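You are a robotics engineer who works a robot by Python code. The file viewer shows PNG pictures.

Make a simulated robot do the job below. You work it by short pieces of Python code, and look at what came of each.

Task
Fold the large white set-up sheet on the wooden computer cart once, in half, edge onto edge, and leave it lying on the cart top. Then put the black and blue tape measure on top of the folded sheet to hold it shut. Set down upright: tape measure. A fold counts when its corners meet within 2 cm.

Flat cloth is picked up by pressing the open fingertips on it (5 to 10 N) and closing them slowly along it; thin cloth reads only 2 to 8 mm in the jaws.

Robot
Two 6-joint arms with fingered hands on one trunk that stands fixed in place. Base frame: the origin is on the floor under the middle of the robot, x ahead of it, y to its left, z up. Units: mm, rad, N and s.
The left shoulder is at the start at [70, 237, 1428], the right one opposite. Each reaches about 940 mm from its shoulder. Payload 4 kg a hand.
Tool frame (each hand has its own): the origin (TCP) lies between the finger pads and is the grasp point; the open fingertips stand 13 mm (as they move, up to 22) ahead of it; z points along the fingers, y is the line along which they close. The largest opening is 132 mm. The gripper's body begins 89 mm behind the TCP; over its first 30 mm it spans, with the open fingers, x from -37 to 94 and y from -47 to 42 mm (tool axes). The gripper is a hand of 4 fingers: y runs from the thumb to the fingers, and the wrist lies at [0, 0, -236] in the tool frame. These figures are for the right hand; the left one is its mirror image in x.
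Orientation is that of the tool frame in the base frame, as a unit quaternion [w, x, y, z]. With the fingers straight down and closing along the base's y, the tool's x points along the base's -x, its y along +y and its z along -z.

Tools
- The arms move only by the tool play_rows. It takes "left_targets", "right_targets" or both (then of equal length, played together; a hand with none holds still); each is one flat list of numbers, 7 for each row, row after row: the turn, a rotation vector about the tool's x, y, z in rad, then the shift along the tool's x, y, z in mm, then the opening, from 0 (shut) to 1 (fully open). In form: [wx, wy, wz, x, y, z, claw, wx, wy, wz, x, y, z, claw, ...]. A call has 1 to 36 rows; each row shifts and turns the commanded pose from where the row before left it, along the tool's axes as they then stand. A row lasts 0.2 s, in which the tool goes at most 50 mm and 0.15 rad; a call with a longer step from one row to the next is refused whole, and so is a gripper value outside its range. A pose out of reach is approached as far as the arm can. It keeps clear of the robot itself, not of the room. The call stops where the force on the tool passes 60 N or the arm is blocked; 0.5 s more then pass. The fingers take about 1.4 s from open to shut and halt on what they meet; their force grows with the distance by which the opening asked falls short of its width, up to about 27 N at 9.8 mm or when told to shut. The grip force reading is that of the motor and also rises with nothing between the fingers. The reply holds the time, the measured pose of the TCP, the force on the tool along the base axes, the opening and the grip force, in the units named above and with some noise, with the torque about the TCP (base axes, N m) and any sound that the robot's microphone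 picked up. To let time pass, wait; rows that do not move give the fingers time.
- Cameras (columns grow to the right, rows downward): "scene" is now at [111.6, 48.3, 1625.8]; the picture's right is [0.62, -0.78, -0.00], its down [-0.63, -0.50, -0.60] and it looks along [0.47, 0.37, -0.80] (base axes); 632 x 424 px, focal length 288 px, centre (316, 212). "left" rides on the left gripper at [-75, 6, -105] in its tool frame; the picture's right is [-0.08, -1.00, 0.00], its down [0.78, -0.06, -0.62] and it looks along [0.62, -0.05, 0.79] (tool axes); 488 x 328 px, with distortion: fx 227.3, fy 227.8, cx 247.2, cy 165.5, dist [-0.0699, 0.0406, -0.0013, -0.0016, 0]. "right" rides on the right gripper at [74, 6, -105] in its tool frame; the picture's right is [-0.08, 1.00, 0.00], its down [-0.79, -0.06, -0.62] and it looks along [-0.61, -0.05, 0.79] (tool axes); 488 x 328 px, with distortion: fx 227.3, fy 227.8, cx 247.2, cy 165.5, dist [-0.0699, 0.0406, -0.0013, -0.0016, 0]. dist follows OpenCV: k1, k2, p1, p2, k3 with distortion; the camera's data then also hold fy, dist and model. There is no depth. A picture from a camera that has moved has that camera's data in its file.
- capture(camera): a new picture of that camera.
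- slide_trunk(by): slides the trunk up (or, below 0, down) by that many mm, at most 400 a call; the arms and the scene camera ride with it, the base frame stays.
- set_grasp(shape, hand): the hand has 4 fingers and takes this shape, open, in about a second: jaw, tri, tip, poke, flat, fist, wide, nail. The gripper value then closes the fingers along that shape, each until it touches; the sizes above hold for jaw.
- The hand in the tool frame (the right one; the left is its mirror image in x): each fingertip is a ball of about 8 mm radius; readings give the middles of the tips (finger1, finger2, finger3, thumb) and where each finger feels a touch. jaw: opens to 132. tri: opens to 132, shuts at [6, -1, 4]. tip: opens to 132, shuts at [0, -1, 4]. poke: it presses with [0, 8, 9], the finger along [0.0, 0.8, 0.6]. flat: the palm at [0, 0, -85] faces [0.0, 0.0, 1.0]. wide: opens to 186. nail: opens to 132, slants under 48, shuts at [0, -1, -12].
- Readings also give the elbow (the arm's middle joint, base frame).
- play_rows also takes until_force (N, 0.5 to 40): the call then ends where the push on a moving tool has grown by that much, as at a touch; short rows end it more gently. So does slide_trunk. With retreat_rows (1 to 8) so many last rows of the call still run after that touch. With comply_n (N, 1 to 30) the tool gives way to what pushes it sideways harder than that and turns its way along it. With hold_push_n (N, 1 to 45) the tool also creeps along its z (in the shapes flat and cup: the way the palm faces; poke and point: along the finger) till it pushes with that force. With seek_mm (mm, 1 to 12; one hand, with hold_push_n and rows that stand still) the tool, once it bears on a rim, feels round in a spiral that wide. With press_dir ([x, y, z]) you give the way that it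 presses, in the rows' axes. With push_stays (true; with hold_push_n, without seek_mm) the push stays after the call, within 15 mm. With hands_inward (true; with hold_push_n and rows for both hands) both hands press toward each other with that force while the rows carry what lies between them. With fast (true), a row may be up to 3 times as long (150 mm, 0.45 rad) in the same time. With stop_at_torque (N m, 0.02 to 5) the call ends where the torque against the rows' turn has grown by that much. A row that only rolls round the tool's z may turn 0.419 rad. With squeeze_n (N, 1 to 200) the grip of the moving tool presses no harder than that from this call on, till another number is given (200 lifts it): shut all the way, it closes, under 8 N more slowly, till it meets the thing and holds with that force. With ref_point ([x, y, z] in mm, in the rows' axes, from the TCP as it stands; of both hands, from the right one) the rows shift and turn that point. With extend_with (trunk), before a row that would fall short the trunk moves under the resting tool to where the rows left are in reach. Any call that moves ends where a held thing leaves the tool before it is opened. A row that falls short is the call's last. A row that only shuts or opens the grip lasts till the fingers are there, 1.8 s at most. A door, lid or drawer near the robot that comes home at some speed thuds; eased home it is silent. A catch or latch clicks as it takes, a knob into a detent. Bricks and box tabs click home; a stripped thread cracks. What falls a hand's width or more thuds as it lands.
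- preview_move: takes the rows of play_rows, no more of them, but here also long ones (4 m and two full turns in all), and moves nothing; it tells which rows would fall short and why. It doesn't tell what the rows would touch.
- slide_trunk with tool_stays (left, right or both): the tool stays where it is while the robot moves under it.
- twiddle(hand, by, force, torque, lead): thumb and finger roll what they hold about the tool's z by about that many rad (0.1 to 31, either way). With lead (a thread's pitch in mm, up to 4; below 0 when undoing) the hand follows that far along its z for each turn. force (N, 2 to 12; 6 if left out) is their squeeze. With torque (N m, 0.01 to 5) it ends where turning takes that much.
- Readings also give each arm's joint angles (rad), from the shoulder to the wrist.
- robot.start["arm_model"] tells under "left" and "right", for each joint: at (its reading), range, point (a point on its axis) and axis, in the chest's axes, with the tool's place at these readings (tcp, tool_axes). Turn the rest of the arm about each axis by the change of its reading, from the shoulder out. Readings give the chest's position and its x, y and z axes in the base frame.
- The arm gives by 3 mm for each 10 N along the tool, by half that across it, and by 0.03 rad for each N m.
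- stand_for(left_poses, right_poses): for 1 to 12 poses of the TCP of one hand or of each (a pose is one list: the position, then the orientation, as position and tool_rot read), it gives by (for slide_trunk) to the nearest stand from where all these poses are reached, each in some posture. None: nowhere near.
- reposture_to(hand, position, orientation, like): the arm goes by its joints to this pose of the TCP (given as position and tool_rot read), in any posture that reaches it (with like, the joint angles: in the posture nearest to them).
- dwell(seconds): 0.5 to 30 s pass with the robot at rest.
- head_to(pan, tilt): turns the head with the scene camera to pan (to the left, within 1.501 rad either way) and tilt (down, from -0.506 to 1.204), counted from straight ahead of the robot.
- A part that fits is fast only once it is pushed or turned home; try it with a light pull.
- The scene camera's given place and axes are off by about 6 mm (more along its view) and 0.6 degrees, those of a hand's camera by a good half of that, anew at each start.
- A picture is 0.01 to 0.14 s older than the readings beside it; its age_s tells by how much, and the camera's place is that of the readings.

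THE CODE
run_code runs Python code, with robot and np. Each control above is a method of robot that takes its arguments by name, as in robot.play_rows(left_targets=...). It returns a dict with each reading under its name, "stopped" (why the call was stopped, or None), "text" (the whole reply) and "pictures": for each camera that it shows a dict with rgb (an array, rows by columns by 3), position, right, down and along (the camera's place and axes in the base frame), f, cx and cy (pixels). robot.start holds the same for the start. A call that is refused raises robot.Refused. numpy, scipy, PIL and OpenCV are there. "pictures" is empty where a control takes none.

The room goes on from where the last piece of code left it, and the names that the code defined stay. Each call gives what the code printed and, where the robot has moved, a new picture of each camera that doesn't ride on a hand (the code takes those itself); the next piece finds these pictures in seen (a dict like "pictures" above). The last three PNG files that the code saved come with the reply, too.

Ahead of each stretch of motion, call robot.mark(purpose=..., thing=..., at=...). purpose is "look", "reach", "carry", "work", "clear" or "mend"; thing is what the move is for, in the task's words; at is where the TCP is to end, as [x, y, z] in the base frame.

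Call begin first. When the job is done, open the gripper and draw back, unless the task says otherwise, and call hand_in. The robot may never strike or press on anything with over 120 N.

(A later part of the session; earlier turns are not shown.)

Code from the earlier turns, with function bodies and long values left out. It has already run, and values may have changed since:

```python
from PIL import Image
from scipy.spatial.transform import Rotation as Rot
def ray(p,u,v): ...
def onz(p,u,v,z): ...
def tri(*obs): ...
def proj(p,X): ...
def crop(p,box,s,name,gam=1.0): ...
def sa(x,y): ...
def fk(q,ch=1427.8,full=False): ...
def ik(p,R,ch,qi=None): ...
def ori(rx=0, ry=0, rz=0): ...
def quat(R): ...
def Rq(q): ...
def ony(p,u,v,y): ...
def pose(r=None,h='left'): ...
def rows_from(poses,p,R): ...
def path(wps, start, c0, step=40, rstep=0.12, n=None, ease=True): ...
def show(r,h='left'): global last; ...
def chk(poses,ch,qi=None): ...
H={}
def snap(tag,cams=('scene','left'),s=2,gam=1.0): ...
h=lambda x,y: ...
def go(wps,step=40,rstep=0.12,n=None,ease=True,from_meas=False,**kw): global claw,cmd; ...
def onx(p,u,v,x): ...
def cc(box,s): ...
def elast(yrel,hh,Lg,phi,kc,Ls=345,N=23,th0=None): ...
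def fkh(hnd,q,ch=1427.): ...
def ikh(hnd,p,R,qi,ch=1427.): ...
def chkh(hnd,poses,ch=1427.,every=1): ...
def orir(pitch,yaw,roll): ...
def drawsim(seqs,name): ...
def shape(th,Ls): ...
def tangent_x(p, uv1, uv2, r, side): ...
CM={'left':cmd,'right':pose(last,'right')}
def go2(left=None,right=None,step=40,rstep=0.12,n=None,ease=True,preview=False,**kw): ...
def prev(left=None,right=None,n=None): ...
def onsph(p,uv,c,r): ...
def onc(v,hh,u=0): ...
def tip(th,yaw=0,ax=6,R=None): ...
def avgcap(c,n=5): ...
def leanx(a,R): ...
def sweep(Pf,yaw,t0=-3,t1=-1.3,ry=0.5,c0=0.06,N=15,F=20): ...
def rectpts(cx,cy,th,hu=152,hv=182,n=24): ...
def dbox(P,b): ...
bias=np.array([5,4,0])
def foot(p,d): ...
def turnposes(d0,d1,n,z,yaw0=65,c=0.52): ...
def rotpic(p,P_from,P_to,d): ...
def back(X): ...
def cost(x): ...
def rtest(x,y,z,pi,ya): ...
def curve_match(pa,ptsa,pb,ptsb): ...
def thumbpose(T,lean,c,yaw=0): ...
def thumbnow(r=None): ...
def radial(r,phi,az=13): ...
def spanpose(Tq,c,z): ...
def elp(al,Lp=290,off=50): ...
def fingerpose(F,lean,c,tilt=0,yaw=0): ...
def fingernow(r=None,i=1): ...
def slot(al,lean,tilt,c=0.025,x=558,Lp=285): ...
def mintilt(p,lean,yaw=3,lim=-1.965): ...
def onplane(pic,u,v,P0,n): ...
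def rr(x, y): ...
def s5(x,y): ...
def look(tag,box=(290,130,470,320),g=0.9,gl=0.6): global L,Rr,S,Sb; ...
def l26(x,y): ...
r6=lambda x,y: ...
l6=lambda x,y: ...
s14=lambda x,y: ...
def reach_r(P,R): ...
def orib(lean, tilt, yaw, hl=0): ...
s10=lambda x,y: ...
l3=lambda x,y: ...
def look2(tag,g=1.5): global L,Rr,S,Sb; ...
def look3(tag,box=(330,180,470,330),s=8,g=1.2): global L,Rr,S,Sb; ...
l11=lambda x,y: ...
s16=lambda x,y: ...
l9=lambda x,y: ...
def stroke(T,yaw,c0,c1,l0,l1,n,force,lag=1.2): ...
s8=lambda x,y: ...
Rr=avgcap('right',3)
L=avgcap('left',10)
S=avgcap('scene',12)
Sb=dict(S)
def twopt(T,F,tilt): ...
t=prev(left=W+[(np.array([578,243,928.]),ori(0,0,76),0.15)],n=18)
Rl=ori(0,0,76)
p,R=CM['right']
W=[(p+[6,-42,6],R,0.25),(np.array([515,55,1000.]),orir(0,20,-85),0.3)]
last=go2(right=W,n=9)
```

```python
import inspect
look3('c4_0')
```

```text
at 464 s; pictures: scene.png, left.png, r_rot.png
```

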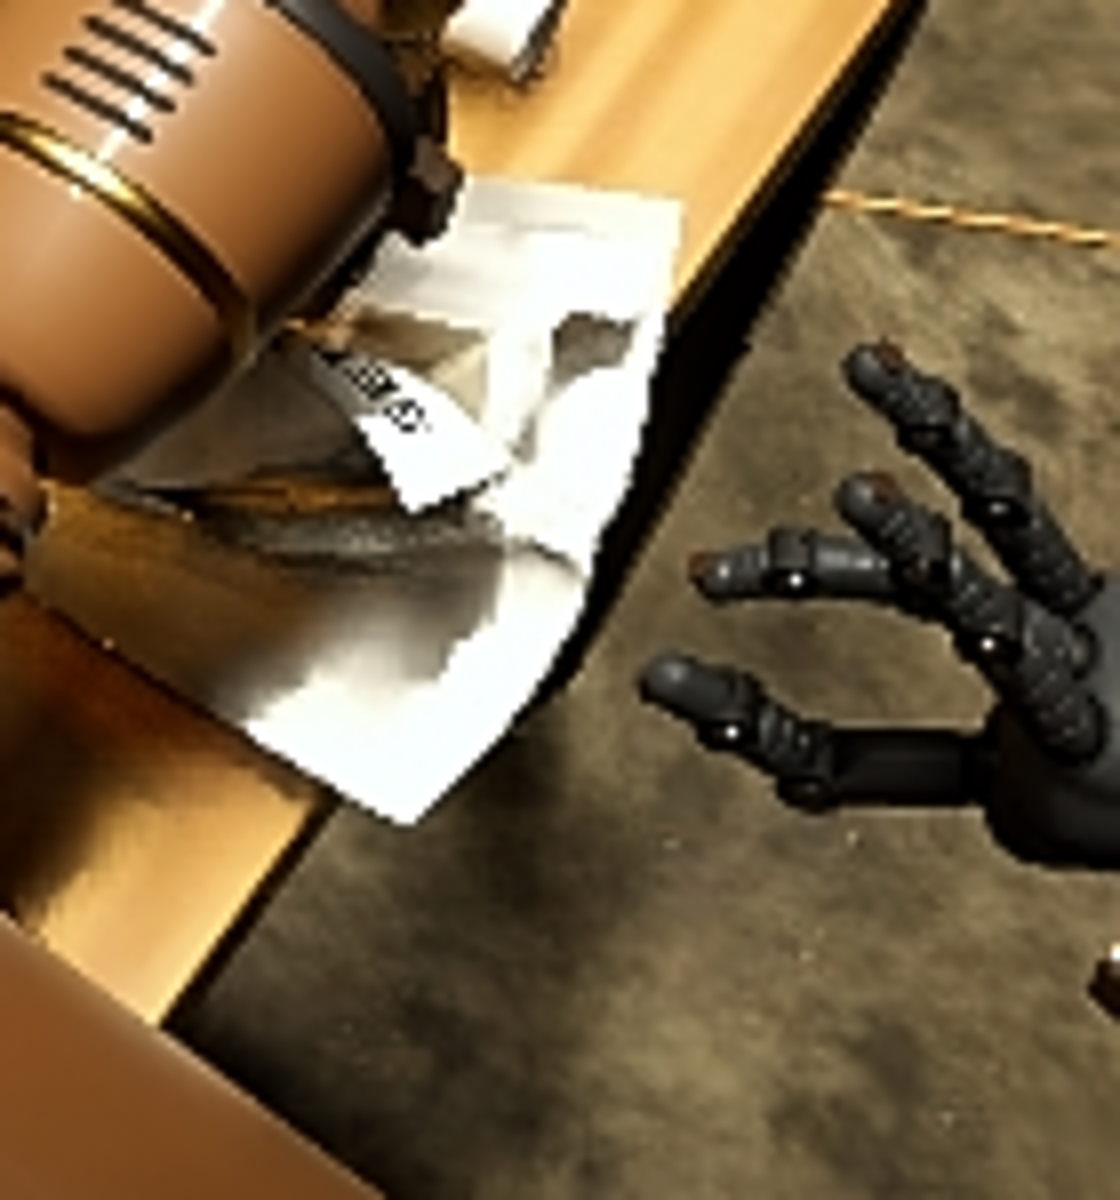

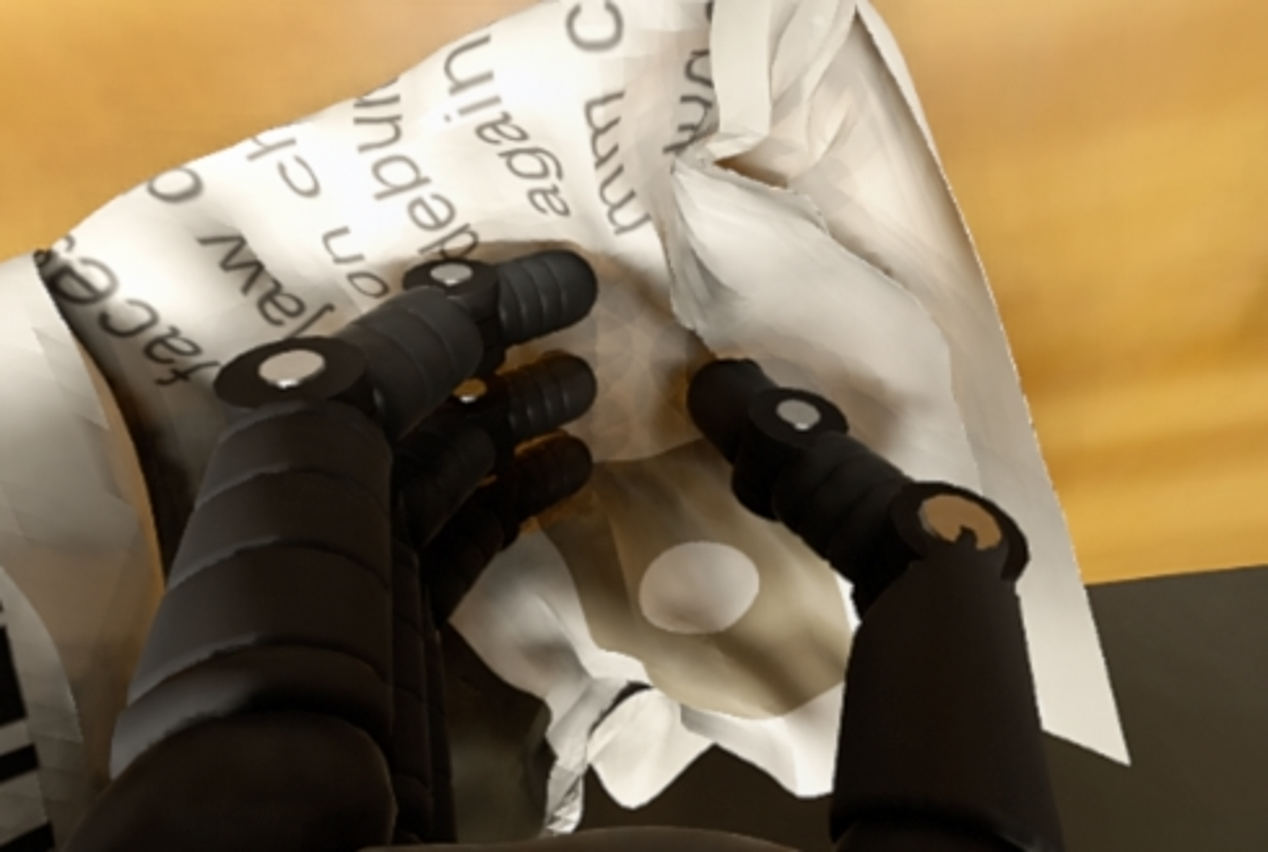

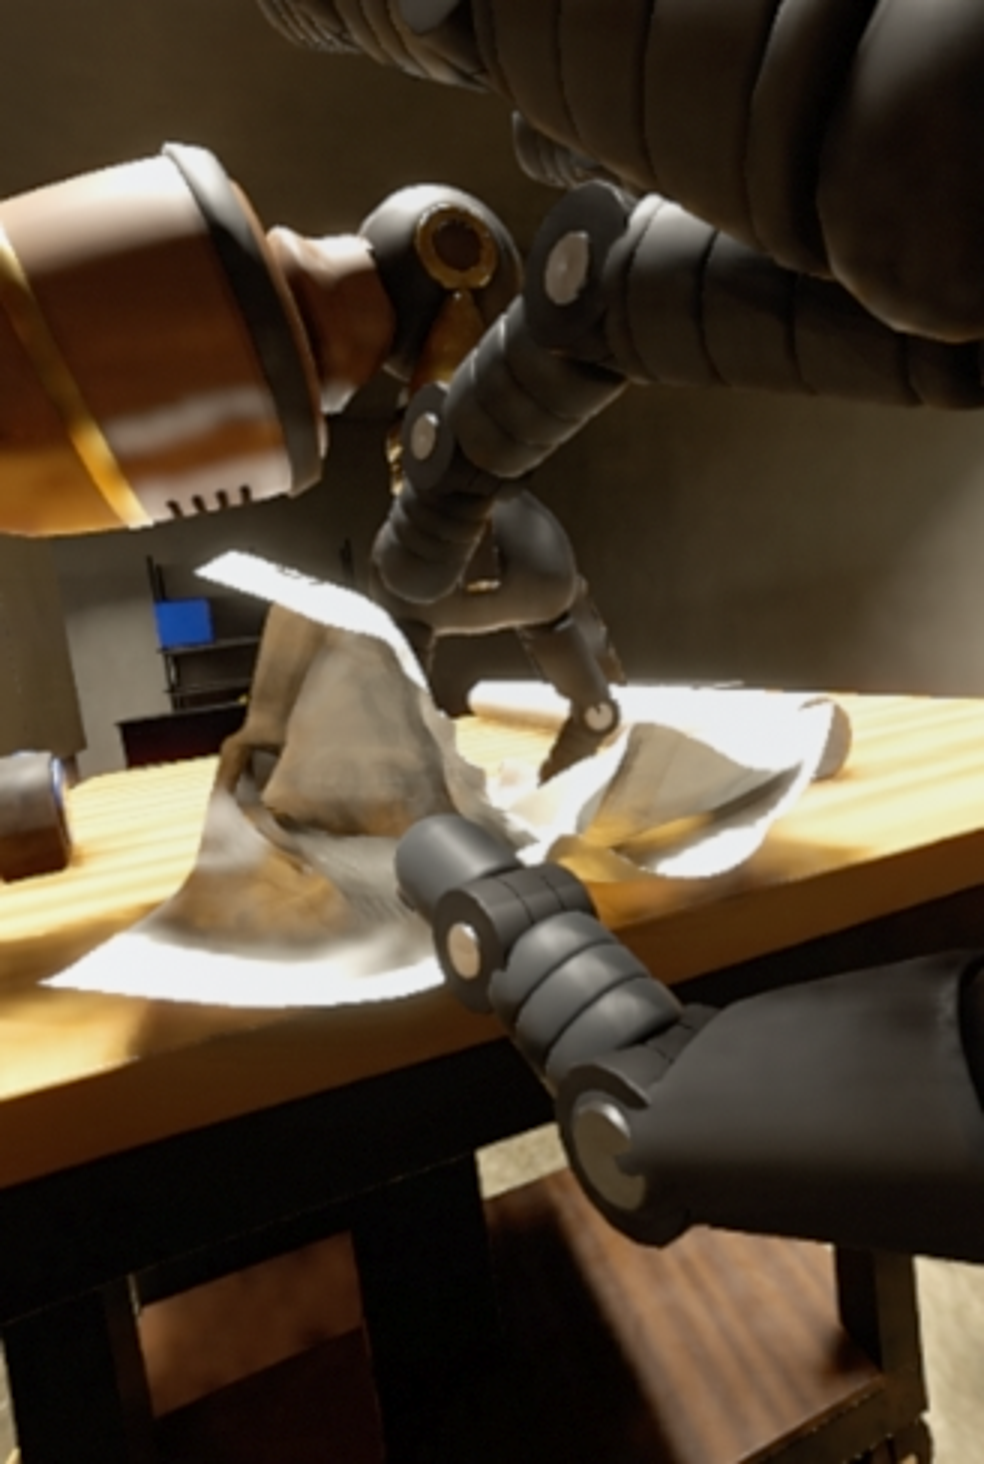

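```python
def look3(tag,box=(290,140,440,300),s=8,g=1.2):
    global S,L,Rr,Sb
    S=avgcap('scene',6);L=avgcap('left',3);Rr=avgcap('right',3)
    Sb=dict(S);Sb['position']=S['position']-bias
    H[tag+'s']=S;H[tag+'l']=L;H[tag+'r']=Rr
    crop(S,box,s,'scene.png',g)
    crop(L,(0,0,488,328),2.6,'left.png',0.9)
    a=(255*(Rr['rgb']/255.)**0.8).astype(np.uint8)
    Image.fromarray(a).rotate(90,expand=True).resize((328*3,488*3),Image.BICUBIC).save('r_rot.png')
sx=lambda x,y:(330+x/8-0.5,180+y/8-0.5)
print('A-near',tri((Sb,*sx(415,514)),(Rr,*rr(195,573))))
print('B-near',tri((Sb,*sx(408,826)),(Rr,*rr(42,984))))
print('B-far',tri((Sb,*sx(681,203)),(Rr,*rr(832,703))), tri((Sb,*sx(681,203)),(L,*l26(1128,764))))
print('front edge of A')
curve_match(Sb,[sx(*p) for p in [(440,503),(470,488),(500,473),(512,468)]],Rr,[rr(*p) for p in [(195,573),(270,600),(385,640),(410,680),(430,730),(455,800),(520,860)]])
print('near edge of A')
curve_match(Sb,[sx(*p) for p in [(400,485),(380,445),(360,410),(330,370),(310,345)]],Rr,[rr(*p) for p in [(195,573),(232,550),(270,600),(245,720),(222,750),(205,830),(180,890)]])
print('B edge')
curve_match(Sb,[sx(*p) for p in [(460,775),(520,710),(575,625),(590,570),(620,480),(655,370),(672,280)]],Rr,[rr(*p) for p in [(42,984),(200,1002),(330,1003),(440,985),(500,930),(560,880),(640,870),(700,876),(760,845),(810,770),(832,703)]])
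a=(255*(Rr['rgb']/255.)**0.9).astype(np.uint8)
Image.fromarray(a).rotate(90,expand=True).crop((0,160,300,350)).resize((1500,950),Image.BICUBIC).save('r_zoom.png')
print(CM['right'][0],CM['left'][0])
```

```text
A-near (array([ 466.93,  138.75, 1045.42]), [np.float64(3.5849346863903784), np.float64(3.584934686390421)])
B-near (array([426.26,  96.62, 955.06]), [np.float64(3.9990853912728324), np.float64(3.999085391272664)])
B-far (array([686.77, 142.6 , 975.2 ]), [np.float64(1.216158411632407), np.float64(1.2161584116323503)]) (array([687.66, 141.9 , 973.52]), [np.float64(1.490459796392437), np.float64(1.4904597963927313)])
front edge of A
[532. 148. 963.] 0.0 76
[523. 139. 994.] 0.0 55
[ 514.  130. 1019.] 1.9 29
[ 515.  128. 1020.] 3.7 29
near edge of A
[ 478.  148. 1044.] 0.0 21
[ 476.  158. 1054.] 2.9 14
[ 478.  168. 1057.] 5.3 14
[ 480.  181. 1061.] 7.6 14
[ 480.  190. 1063.] 8.9 14
B edge
[465.  96. 937.] 0.1 21
[500.  92. 932.] 0.2 40
[531.  92. 944.] 0.2 65
[550.  98. 948.] 0.2 78
[597. 108. 935.] 0.3 106
[639. 119. 946.] 0.2 127
[666. 130. 962.] 0.2 140
[ 515.   55. 1000.] [578.3 239.6 930.9]
at 464 s; pictures: r_zoom.png
```

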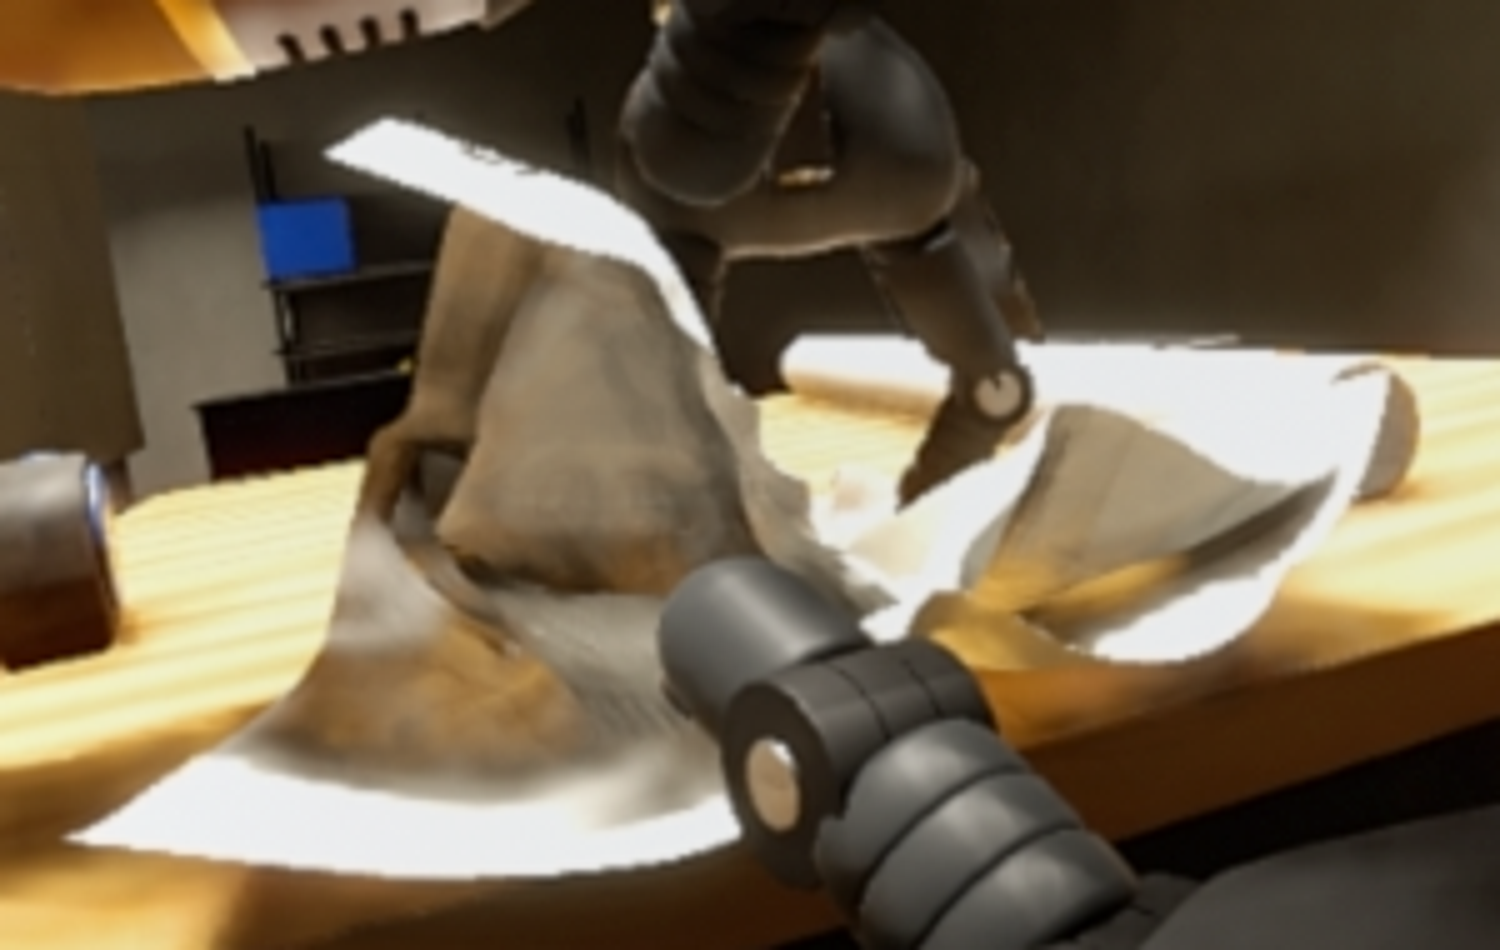

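```python
ks=[k for k in H if k.startswith('c3_2')]
for k in ks: print(k,np.round(H[k]['position']),np.round(H[k]['along'],2))
crop(H['c3_25l'] if 'c3_25l' in H else H[ks[-2]],(0,0,488,328),3,'a.png',1.0)
crop(H['c3_24l'],(0,0,488,328),3,'b.png',1.0)
crop(H['c3_24s'],(290,140,440,300),8,'c.png',1.3)
```

```text
c3_2s [ 113.   48. 1625.] [ 0.47  0.37 -0.8 ]
c3_2l [ 637.  257. 1113.] [-0.08 -0.81 -0.59]
c3_2r [489.  10. 951.] [ 0.62  0.77 -0.18]
c3_20s [ 110.   48. 1625.] [ 0.47  0.37 -0.8 ]
c3_20l [ 689.  272. 1039.] [-0.59 -0.19 -0.78]
c3_20r [481. -99. 999.] [ 0.5   0.85 -0.19]
c3_21s [ 112.   48. 1625.] [ 0.47  0.37 -0.8 ]
c3_21l [ 663.  479. 1156.] [-0.26 -0.76 -0.59]
c3_21r [ 483. -101.  999.] [ 0.5   0.85 -0.19]
c3_22r [457. -34. 953.] [ 0.48  0.87 -0.12]
c3_23s [ 112.   48. 1625.] [ 0.47  0.37 -0.8 ]
c3_23l [ 663.  479. 1156.] [-0.26 -0.76 -0.59]
c3_23r [450. -11. 936.] [ 0.49  0.87 -0.12]
c3_24s [ 112.   48. 1625.] [ 0.47  0.37 -0.8 ]
c3_24l [ 536.  273. 1110.] [-0.39 -0.36 -0.85]
c3_24r [450. -11. 936.] [ 0.49  0.87 -0.12]
c3_25s [ 112.   48. 1625.] [ 0.47  0.37 -0.8 ]
c3_25l [ 584.  317. 1074.] [-0.07 -0.6  -0.8 ]
c3_25r [450. -10. 936.] [ 0.49  0.87 -0.12]
c3_26s [ 110.   48. 1625.] [ 0.47  0.37 -0.8 ]
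c3_26l [ 593.  314. 1035.] [-0.1  -0.6  -0.79]
c3_26r [ 481.  -68. 1012.] [ 0.3   0.95 -0.11]
at 464 s; pictures: a.png, b.png, c.png
```

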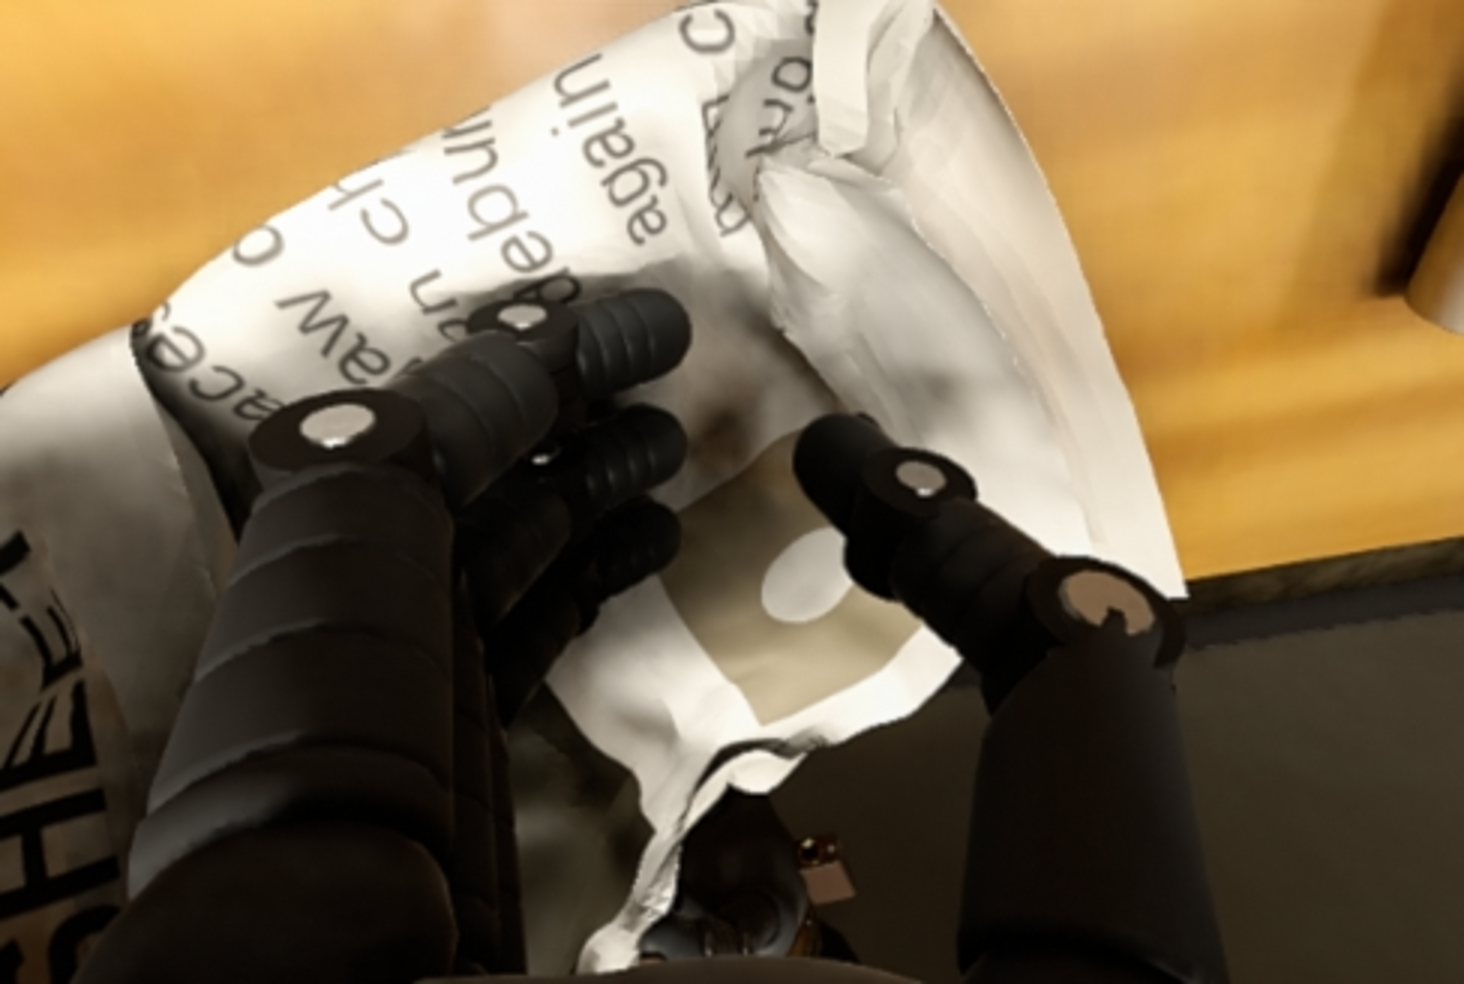

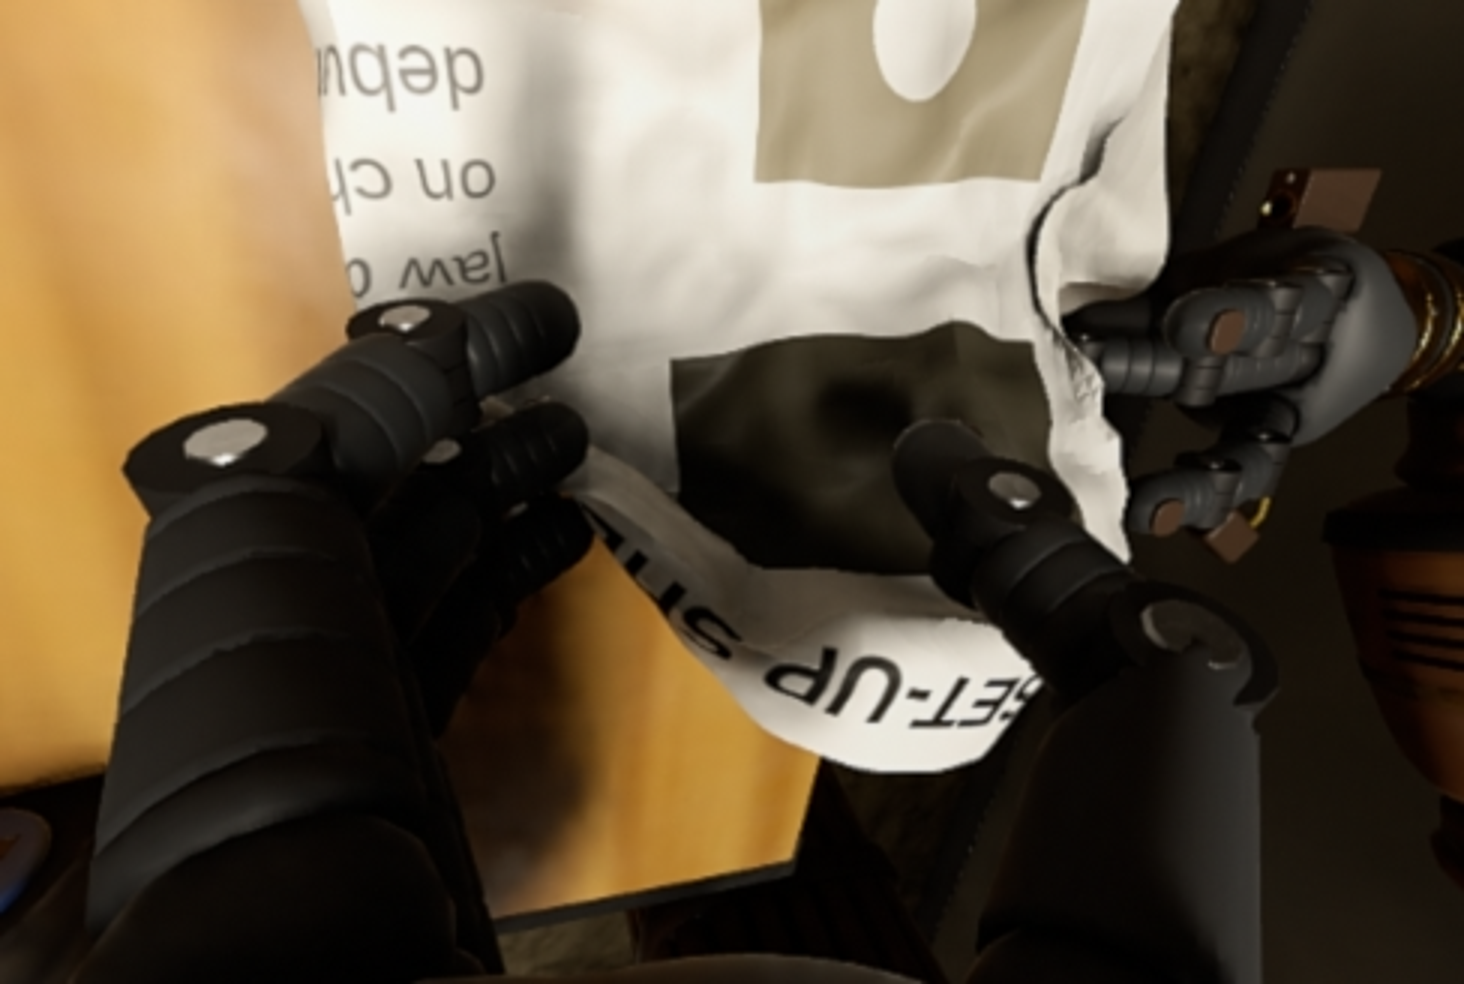

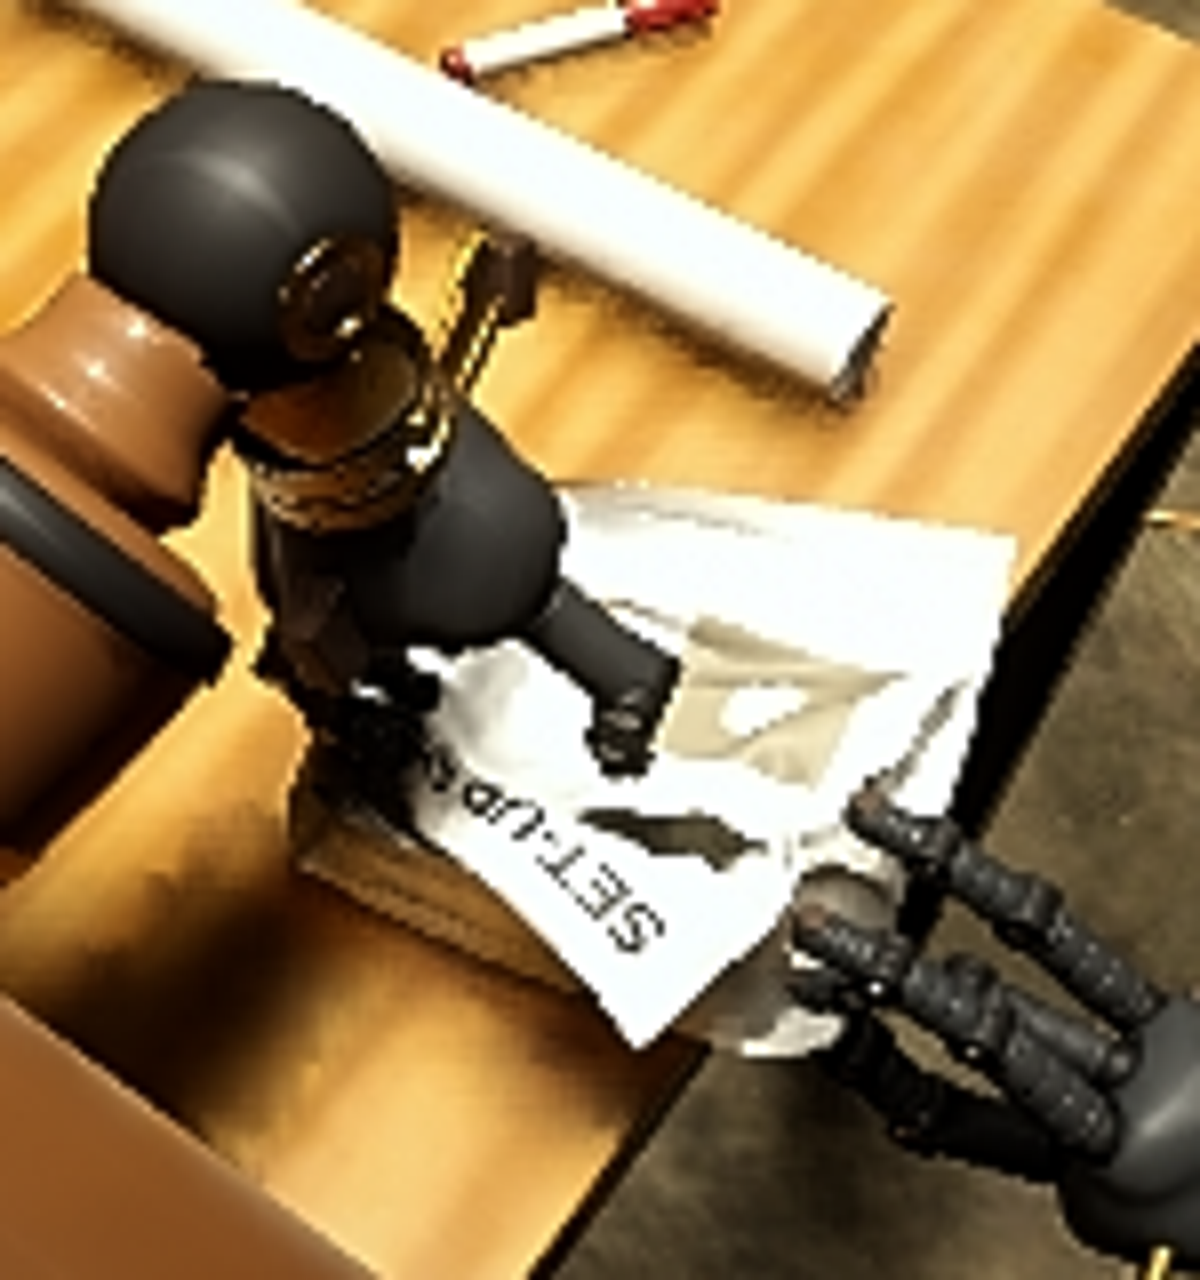

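```python
crop(H['c3_23l'],(60,0,460,328),3.4,'a.png',1.0)
crop(H['c3_23s'],(290,140,440,300),8,'c.png',1.6)
a=(255*(H['c3_21r']['rgb']/255.)**0.9).astype(np.uint8)
Image.fromarray(a).rotate(90,expand=True).crop((0,130,328,350)).resize((1640,1100),Image.BICUBIC).save('b.png')
```

```text
at 464 s; pictures: a.png, c.png, b.png
```

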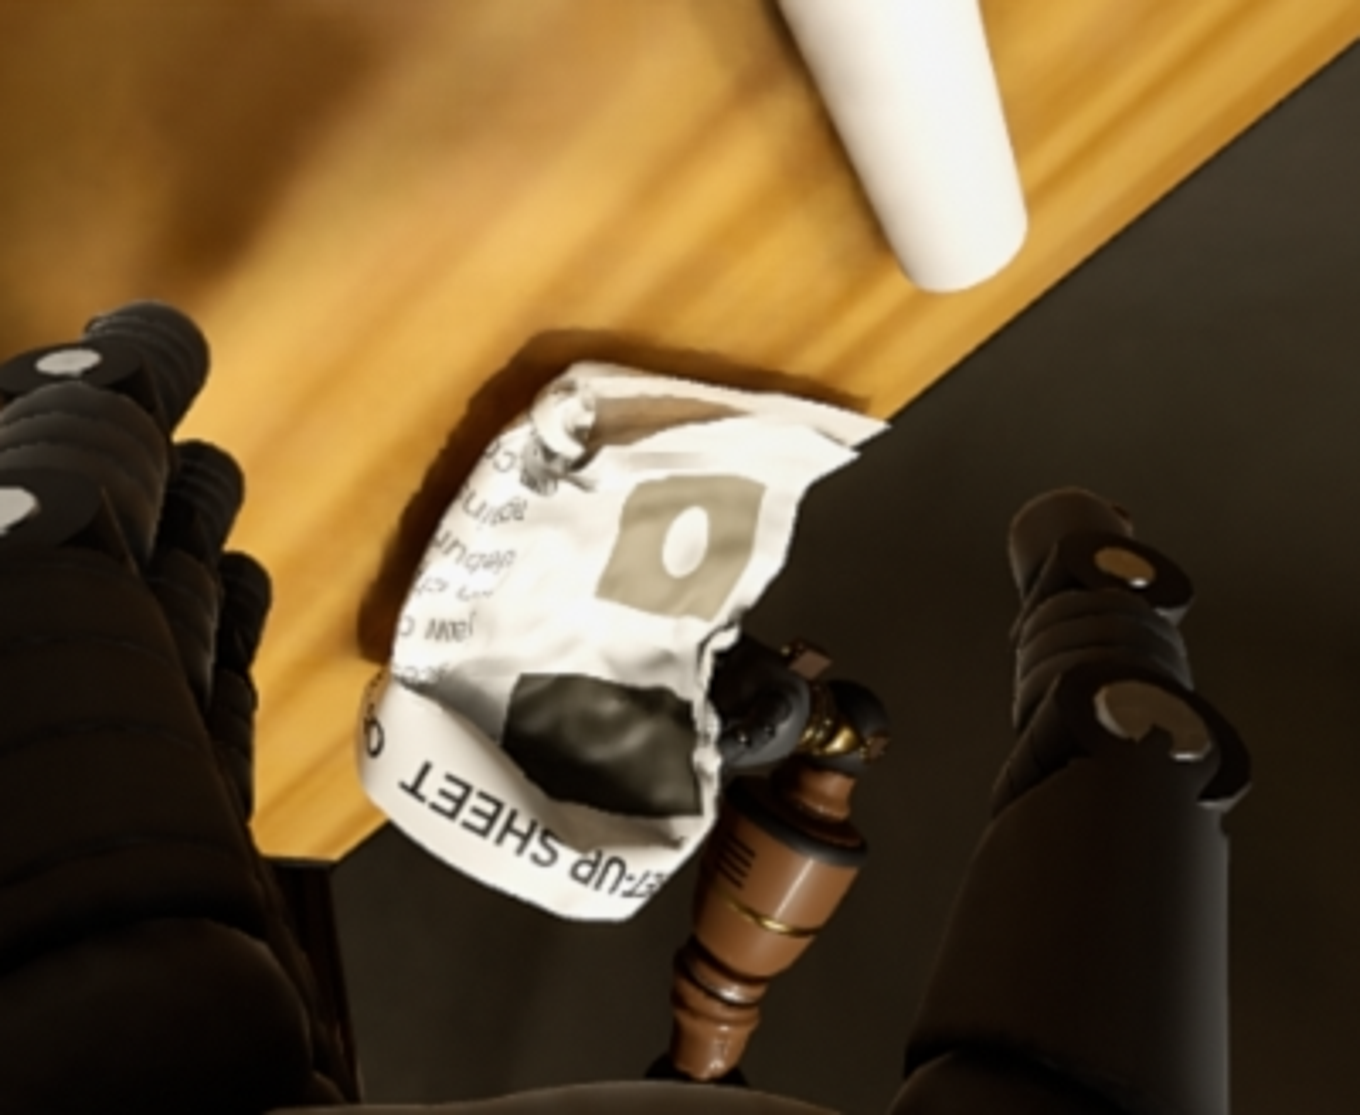

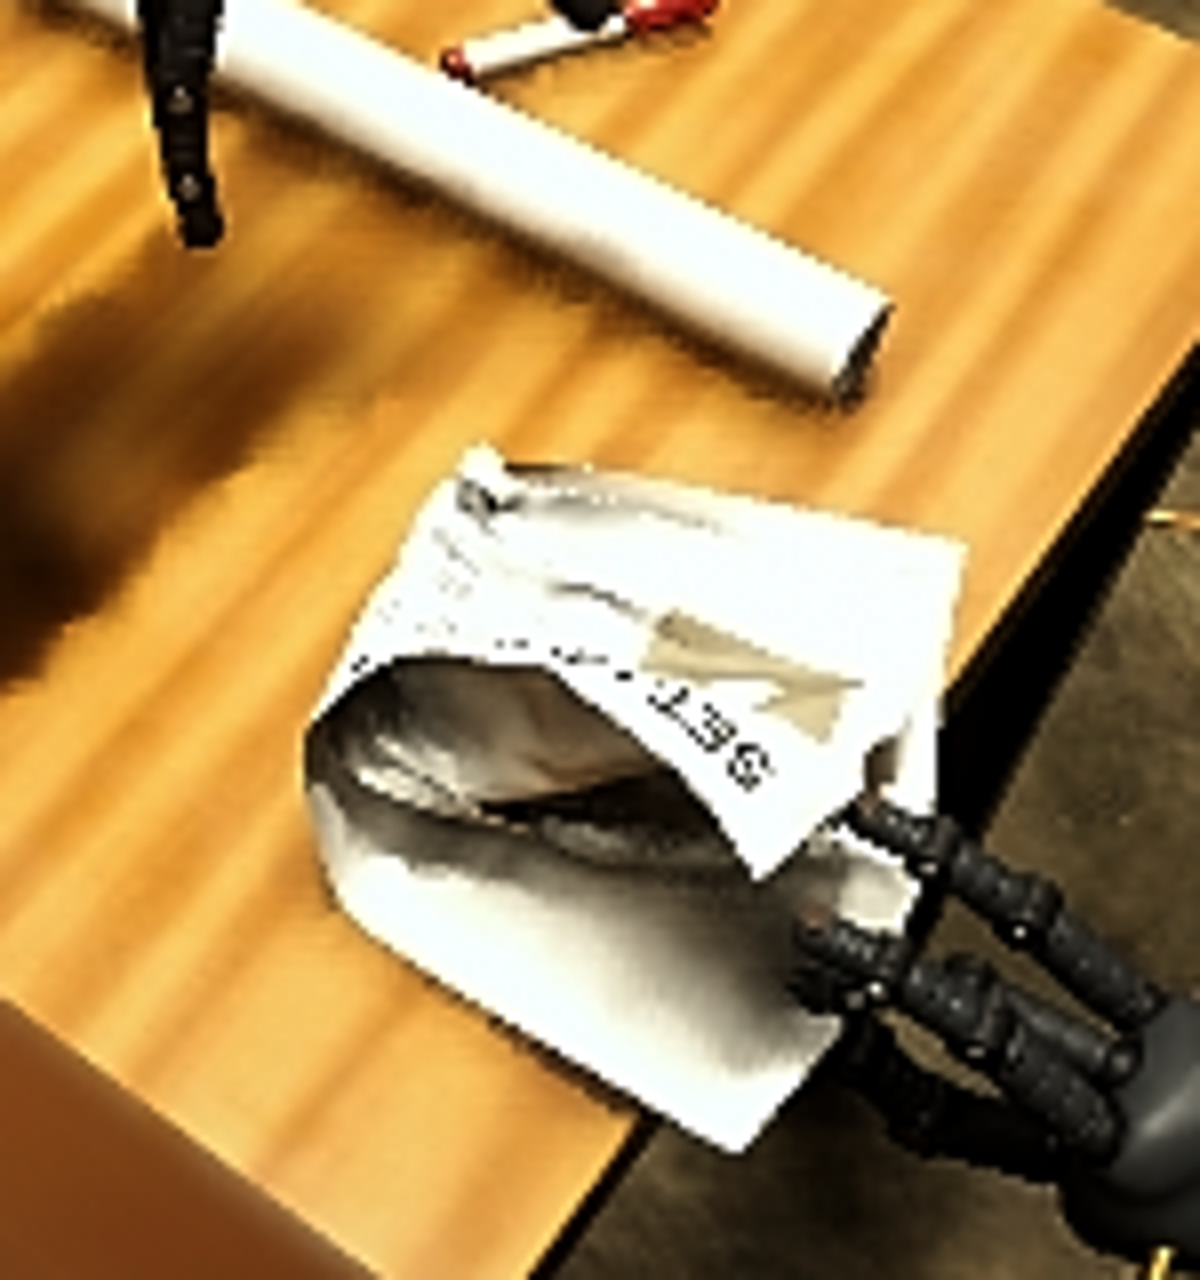

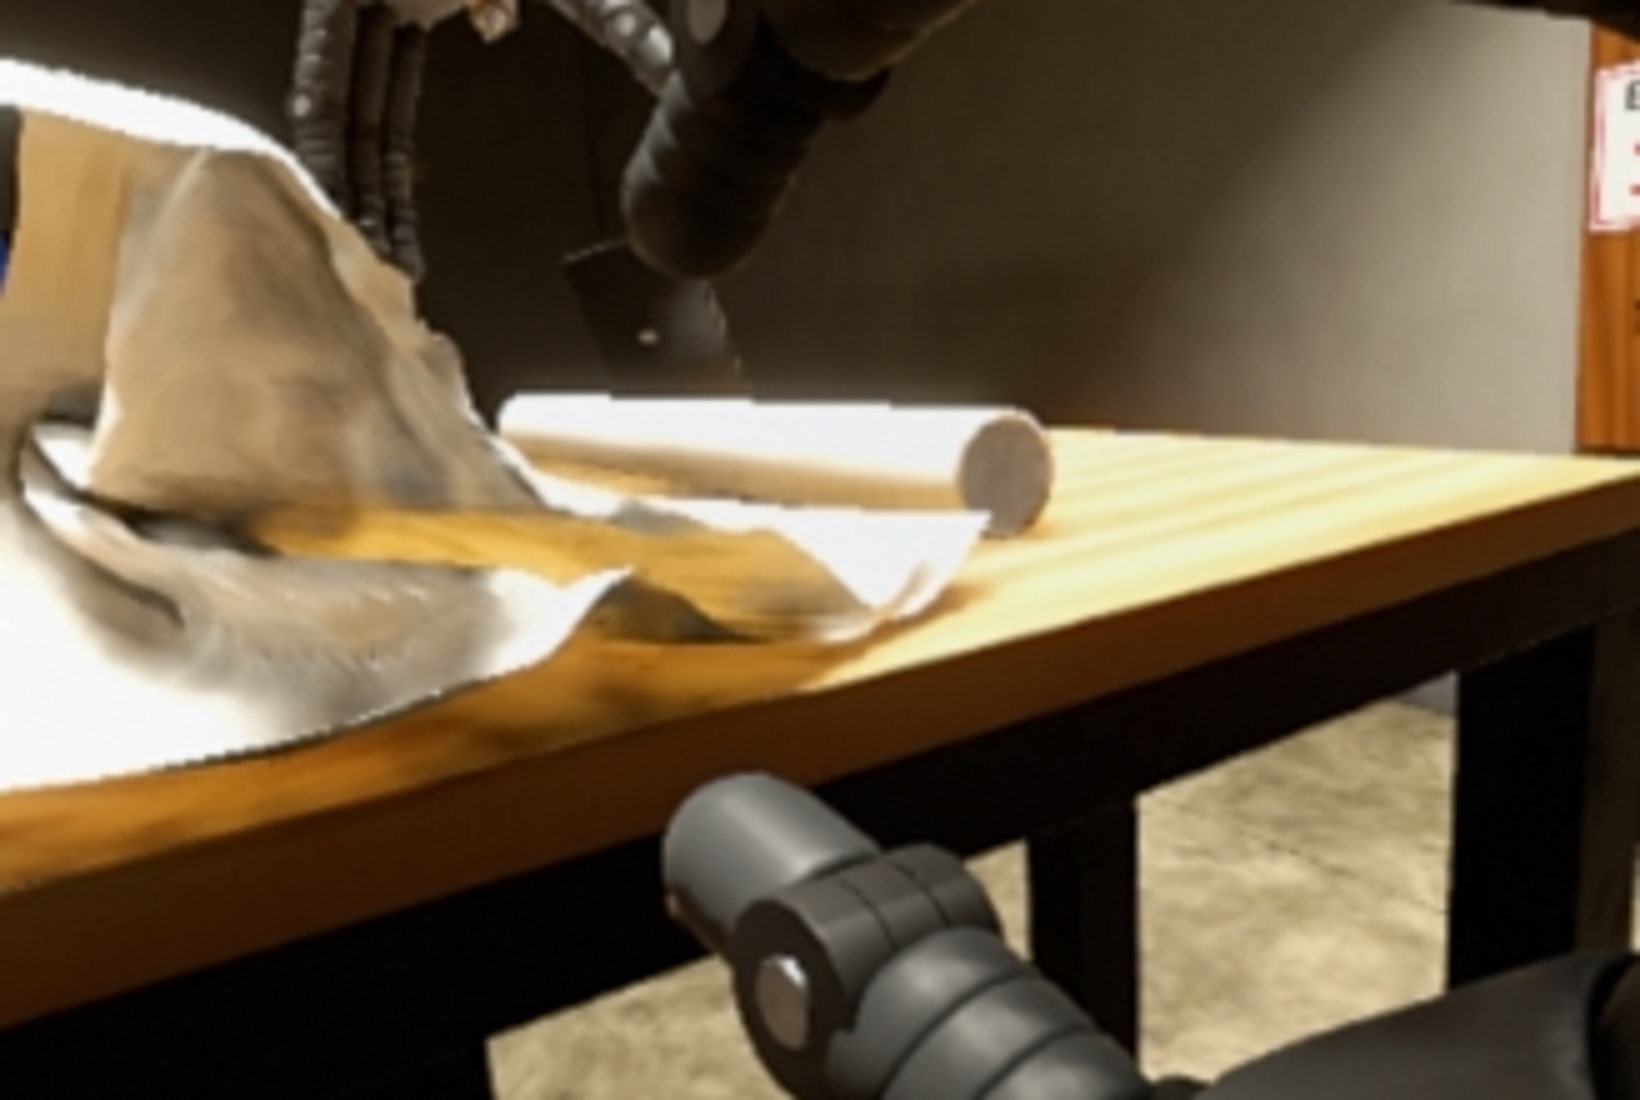

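```python
for nm,px,z in [('tanback1',(590,462),920),('tanback2',(690,440),920),('circle',(698,587),930),('tanfrontnear',(660,692),935),('a',(555,205),930),('d',(455,255),930),('o',(375,285),932),('j',(300,315),938),('f',(180,370),945),('m',(625,235),930),('tuckend',(675,165),945),('silh1',(40,255),960),('silh2',(300,120),945),('silh3',(545,5),940),('faredge',(860,3),955),('faredge2',(1010,350),960)]:
    print(nm,np.round(onz(L,*l26(*px),z)))
r=robot.dwell(seconds=0.5) if False else last
print({k:v for k,v in last.items() if 'elbow' in k or 'joint' in k})
def orih(head,pitch,roll=0):
    # right hand: z heading 'head' deg from +x toward +y, pitched down; roll 0: tool y horizontal to the left, camera below
    h,p=np.radians(head),np.radians(pitch)
    z=np.array([np.cos(h)*np.cos(p),np.sin(h)*np.cos(p),-np.sin(p)]);y=np.array([-np.sin(h),np.cos(h),0])
    return np.c_[np.cross(y,z),y,z]@Rot.from_euler('z',roll,degrees=True).as_matrix()
print(np.round(CM['right'][1],2))
for head,pitch,roll in [(30,40,0),(45,40,0),(45,35,30),(45,30,60),(30,20,90),(45,20,90),(45,15,180),(60,20,120)]:
    R=orih(head,pitch,roll)
    print(head,pitch,roll,np.round(R[:,1],2),prev(right=[((420,120,1020),orih(70,20,(roll+90)/2),0.3),((400,225,1000),R,0.3),((448,262,975),R,0.3),((400,270,945),R,0.3)],n=36)[:400])
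```

```text
tanback1 [563. 219. 920.]
tanback2 [589. 222. 920.]
circle [585. 177. 930.]
tanfrontnear [567. 131. 935.]
a [573. 286. 930.]
d [552. 280. 930.]
o [536. 278. 932.]
j [523. 277. 938.]
f [500. 274. 945.]
m [584. 279. 930.]
tuckend [594. 292. 945.]
silh1 [509. 300. 960.]
silh2 [543. 308. 945.]
silh3 [580. 314. 940.]
faredge [617. 308. 955.]
faredge2 [639. 262. 960.]
{'left_joint angles': [0.407, 0.005, 0.0, 1.421, -0.003, -1.826, 2.89], 'left_elbow': [242.1, 235.8, 1109.0], 'right_joint angles': [0.555, -0.11, 0.0, 0.682, 1.381, -1.815, -1.824], 'right_elbow': [283.9, -197.6, 1142.1], "right joints allow a turn about the tool's z of": [4.712, -1.047]}
[[-0.94  0.08 -0.34]
 [-0.34  0.03  0.94]
 [ 0.09  1.    0.  ]]
30 40 0 [-0.5   0.87  0.  ] 36 rows: right hand would fall short: row 6, 7, 8, 9, 10, 11, 12, 13, 14, 15, 16, 17, 18, 19, 20, 21, 22, 23, 24, 25, 26, 27, 28, 29, 30, 31, 32, 33, 34 (row 6: the arm would meet the robot's body; short by 6.0 mm and 0.052 rad; no clear posture reaches the last pose from here; with extend_with the robot looks for a place from which the rows are in reach)
45 40 0 [-0.71  0.71  0.  ] 36 rows: right hand would fall short: row 7, 8, 9, 10, 11, 12, 13, 14, 15, 16, 17, 18, 19, 20, 21, 22, 23, 24, 25, 26, 27, 28, 29, 30, 31, 32, 33, 34, 35 (row 7: the arm would meet the robot's body; short by 7.0 mm and 0.052 rad; no clear posture reaches the last pose from here; with extend_with the robot looks for a place from which the rows are in reach)
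45 35 30 [-0.41  0.82  0.41] 36 rows: right hand would fall short: row 7, 8, 9, 10, 11, 12, 13, 14, 15, 16, 17, 18, 19, 20, 21, 22, 23, 24, 25, 26, 27, 28, 29, 30, 31, 32, 33, 34 (row 7: the arm would meet the robot's body; short by 4.0 mm and 0.035 rad; no clear posture reaches the last pose from here; with extend_with the robot looks for a place from which the rows are in reach)
45 30 60 [-0.05  0.66  0.75] 36 rows: right hand would fall short: row 8, 9, 10, 11, 12, 13, 14, 15, 16, 17, 18, 19, 20, 21, 22, 23, 24, 25, 26, 27, 28, 29, 30, 31, 32, 33 (row 8: the arm would meet the robot's body; short by 7.0 mm and 0.052 rad; no clear posture reaches the last pose from here; with extend_with the robot looks for a place from which the rows are in reach)
30 20 90 [0.3  0.17 0.94] 36 rows: right hand would fall short: row 6, 7, 8, 9, 10, 11, 12, 13, 14, 15, 16, 17, 18, 19, 20, 21, 22, 23, 24, 25, 26, 27, 28, 29, 30, 31, 32, 33 (row 6: the arm would meet the robot's body; short by 9.0 mm and 0.052 rad; no clear posture reaches the last pose from here; with extend_with the robot looks for a place from which the rows are in reach)
45 20 90 [0.24 0.24 0.94] 36 rows: right hand would fall short: row 8, 9, 10, 11, 12, 13, 14, 15, 16, 17, 18, 19, 20, 21, 22, 23, 24, 25, 26, 27, 28, 29, 30, 31, 32, 33 (row 8: the arm would meet the robot's body; short by 7.0 mm and 0.035 rad; no clear posture reaches the last pose from here; with extend_with the robot looks for a place from which the rows are in reach)
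45 15 180 [ 0.71 -0.71  0.  ] 36 rows: right hand would fall short: row 7, 8, 9, 10, 11, 12, 13, 14, 15, 16, 17, 18, 19, 20, 21, 22, 23, 24, 25, 26, 27, 28, 29, 30, 31, 32, 33, 34 (row 7: the arm would meet the robot's body; short by 7.0 mm and 0.07 rad; no clear posture reaches the last pose from here; with extend_with the robot looks for a place from which the rows are in reach)
60 20 120 [0.58 0.01 0.81] 36 rows: right hand would fall short: row 9, 10, 11, 12, 13, 14, 15, 16, 17, 18, 19, 20, 21, 22, 23, 24, 25, 26, 27, 28, 29, 30, 31, 32, 33 (row 9: the arm would meet the robot's body; short by 6.0 mm and 0.035 rad; no clear posture reaches the last pose from here; with extend_with the robot looks for a place from which the rows are in reach)
at 464 s; pictures: scene
```

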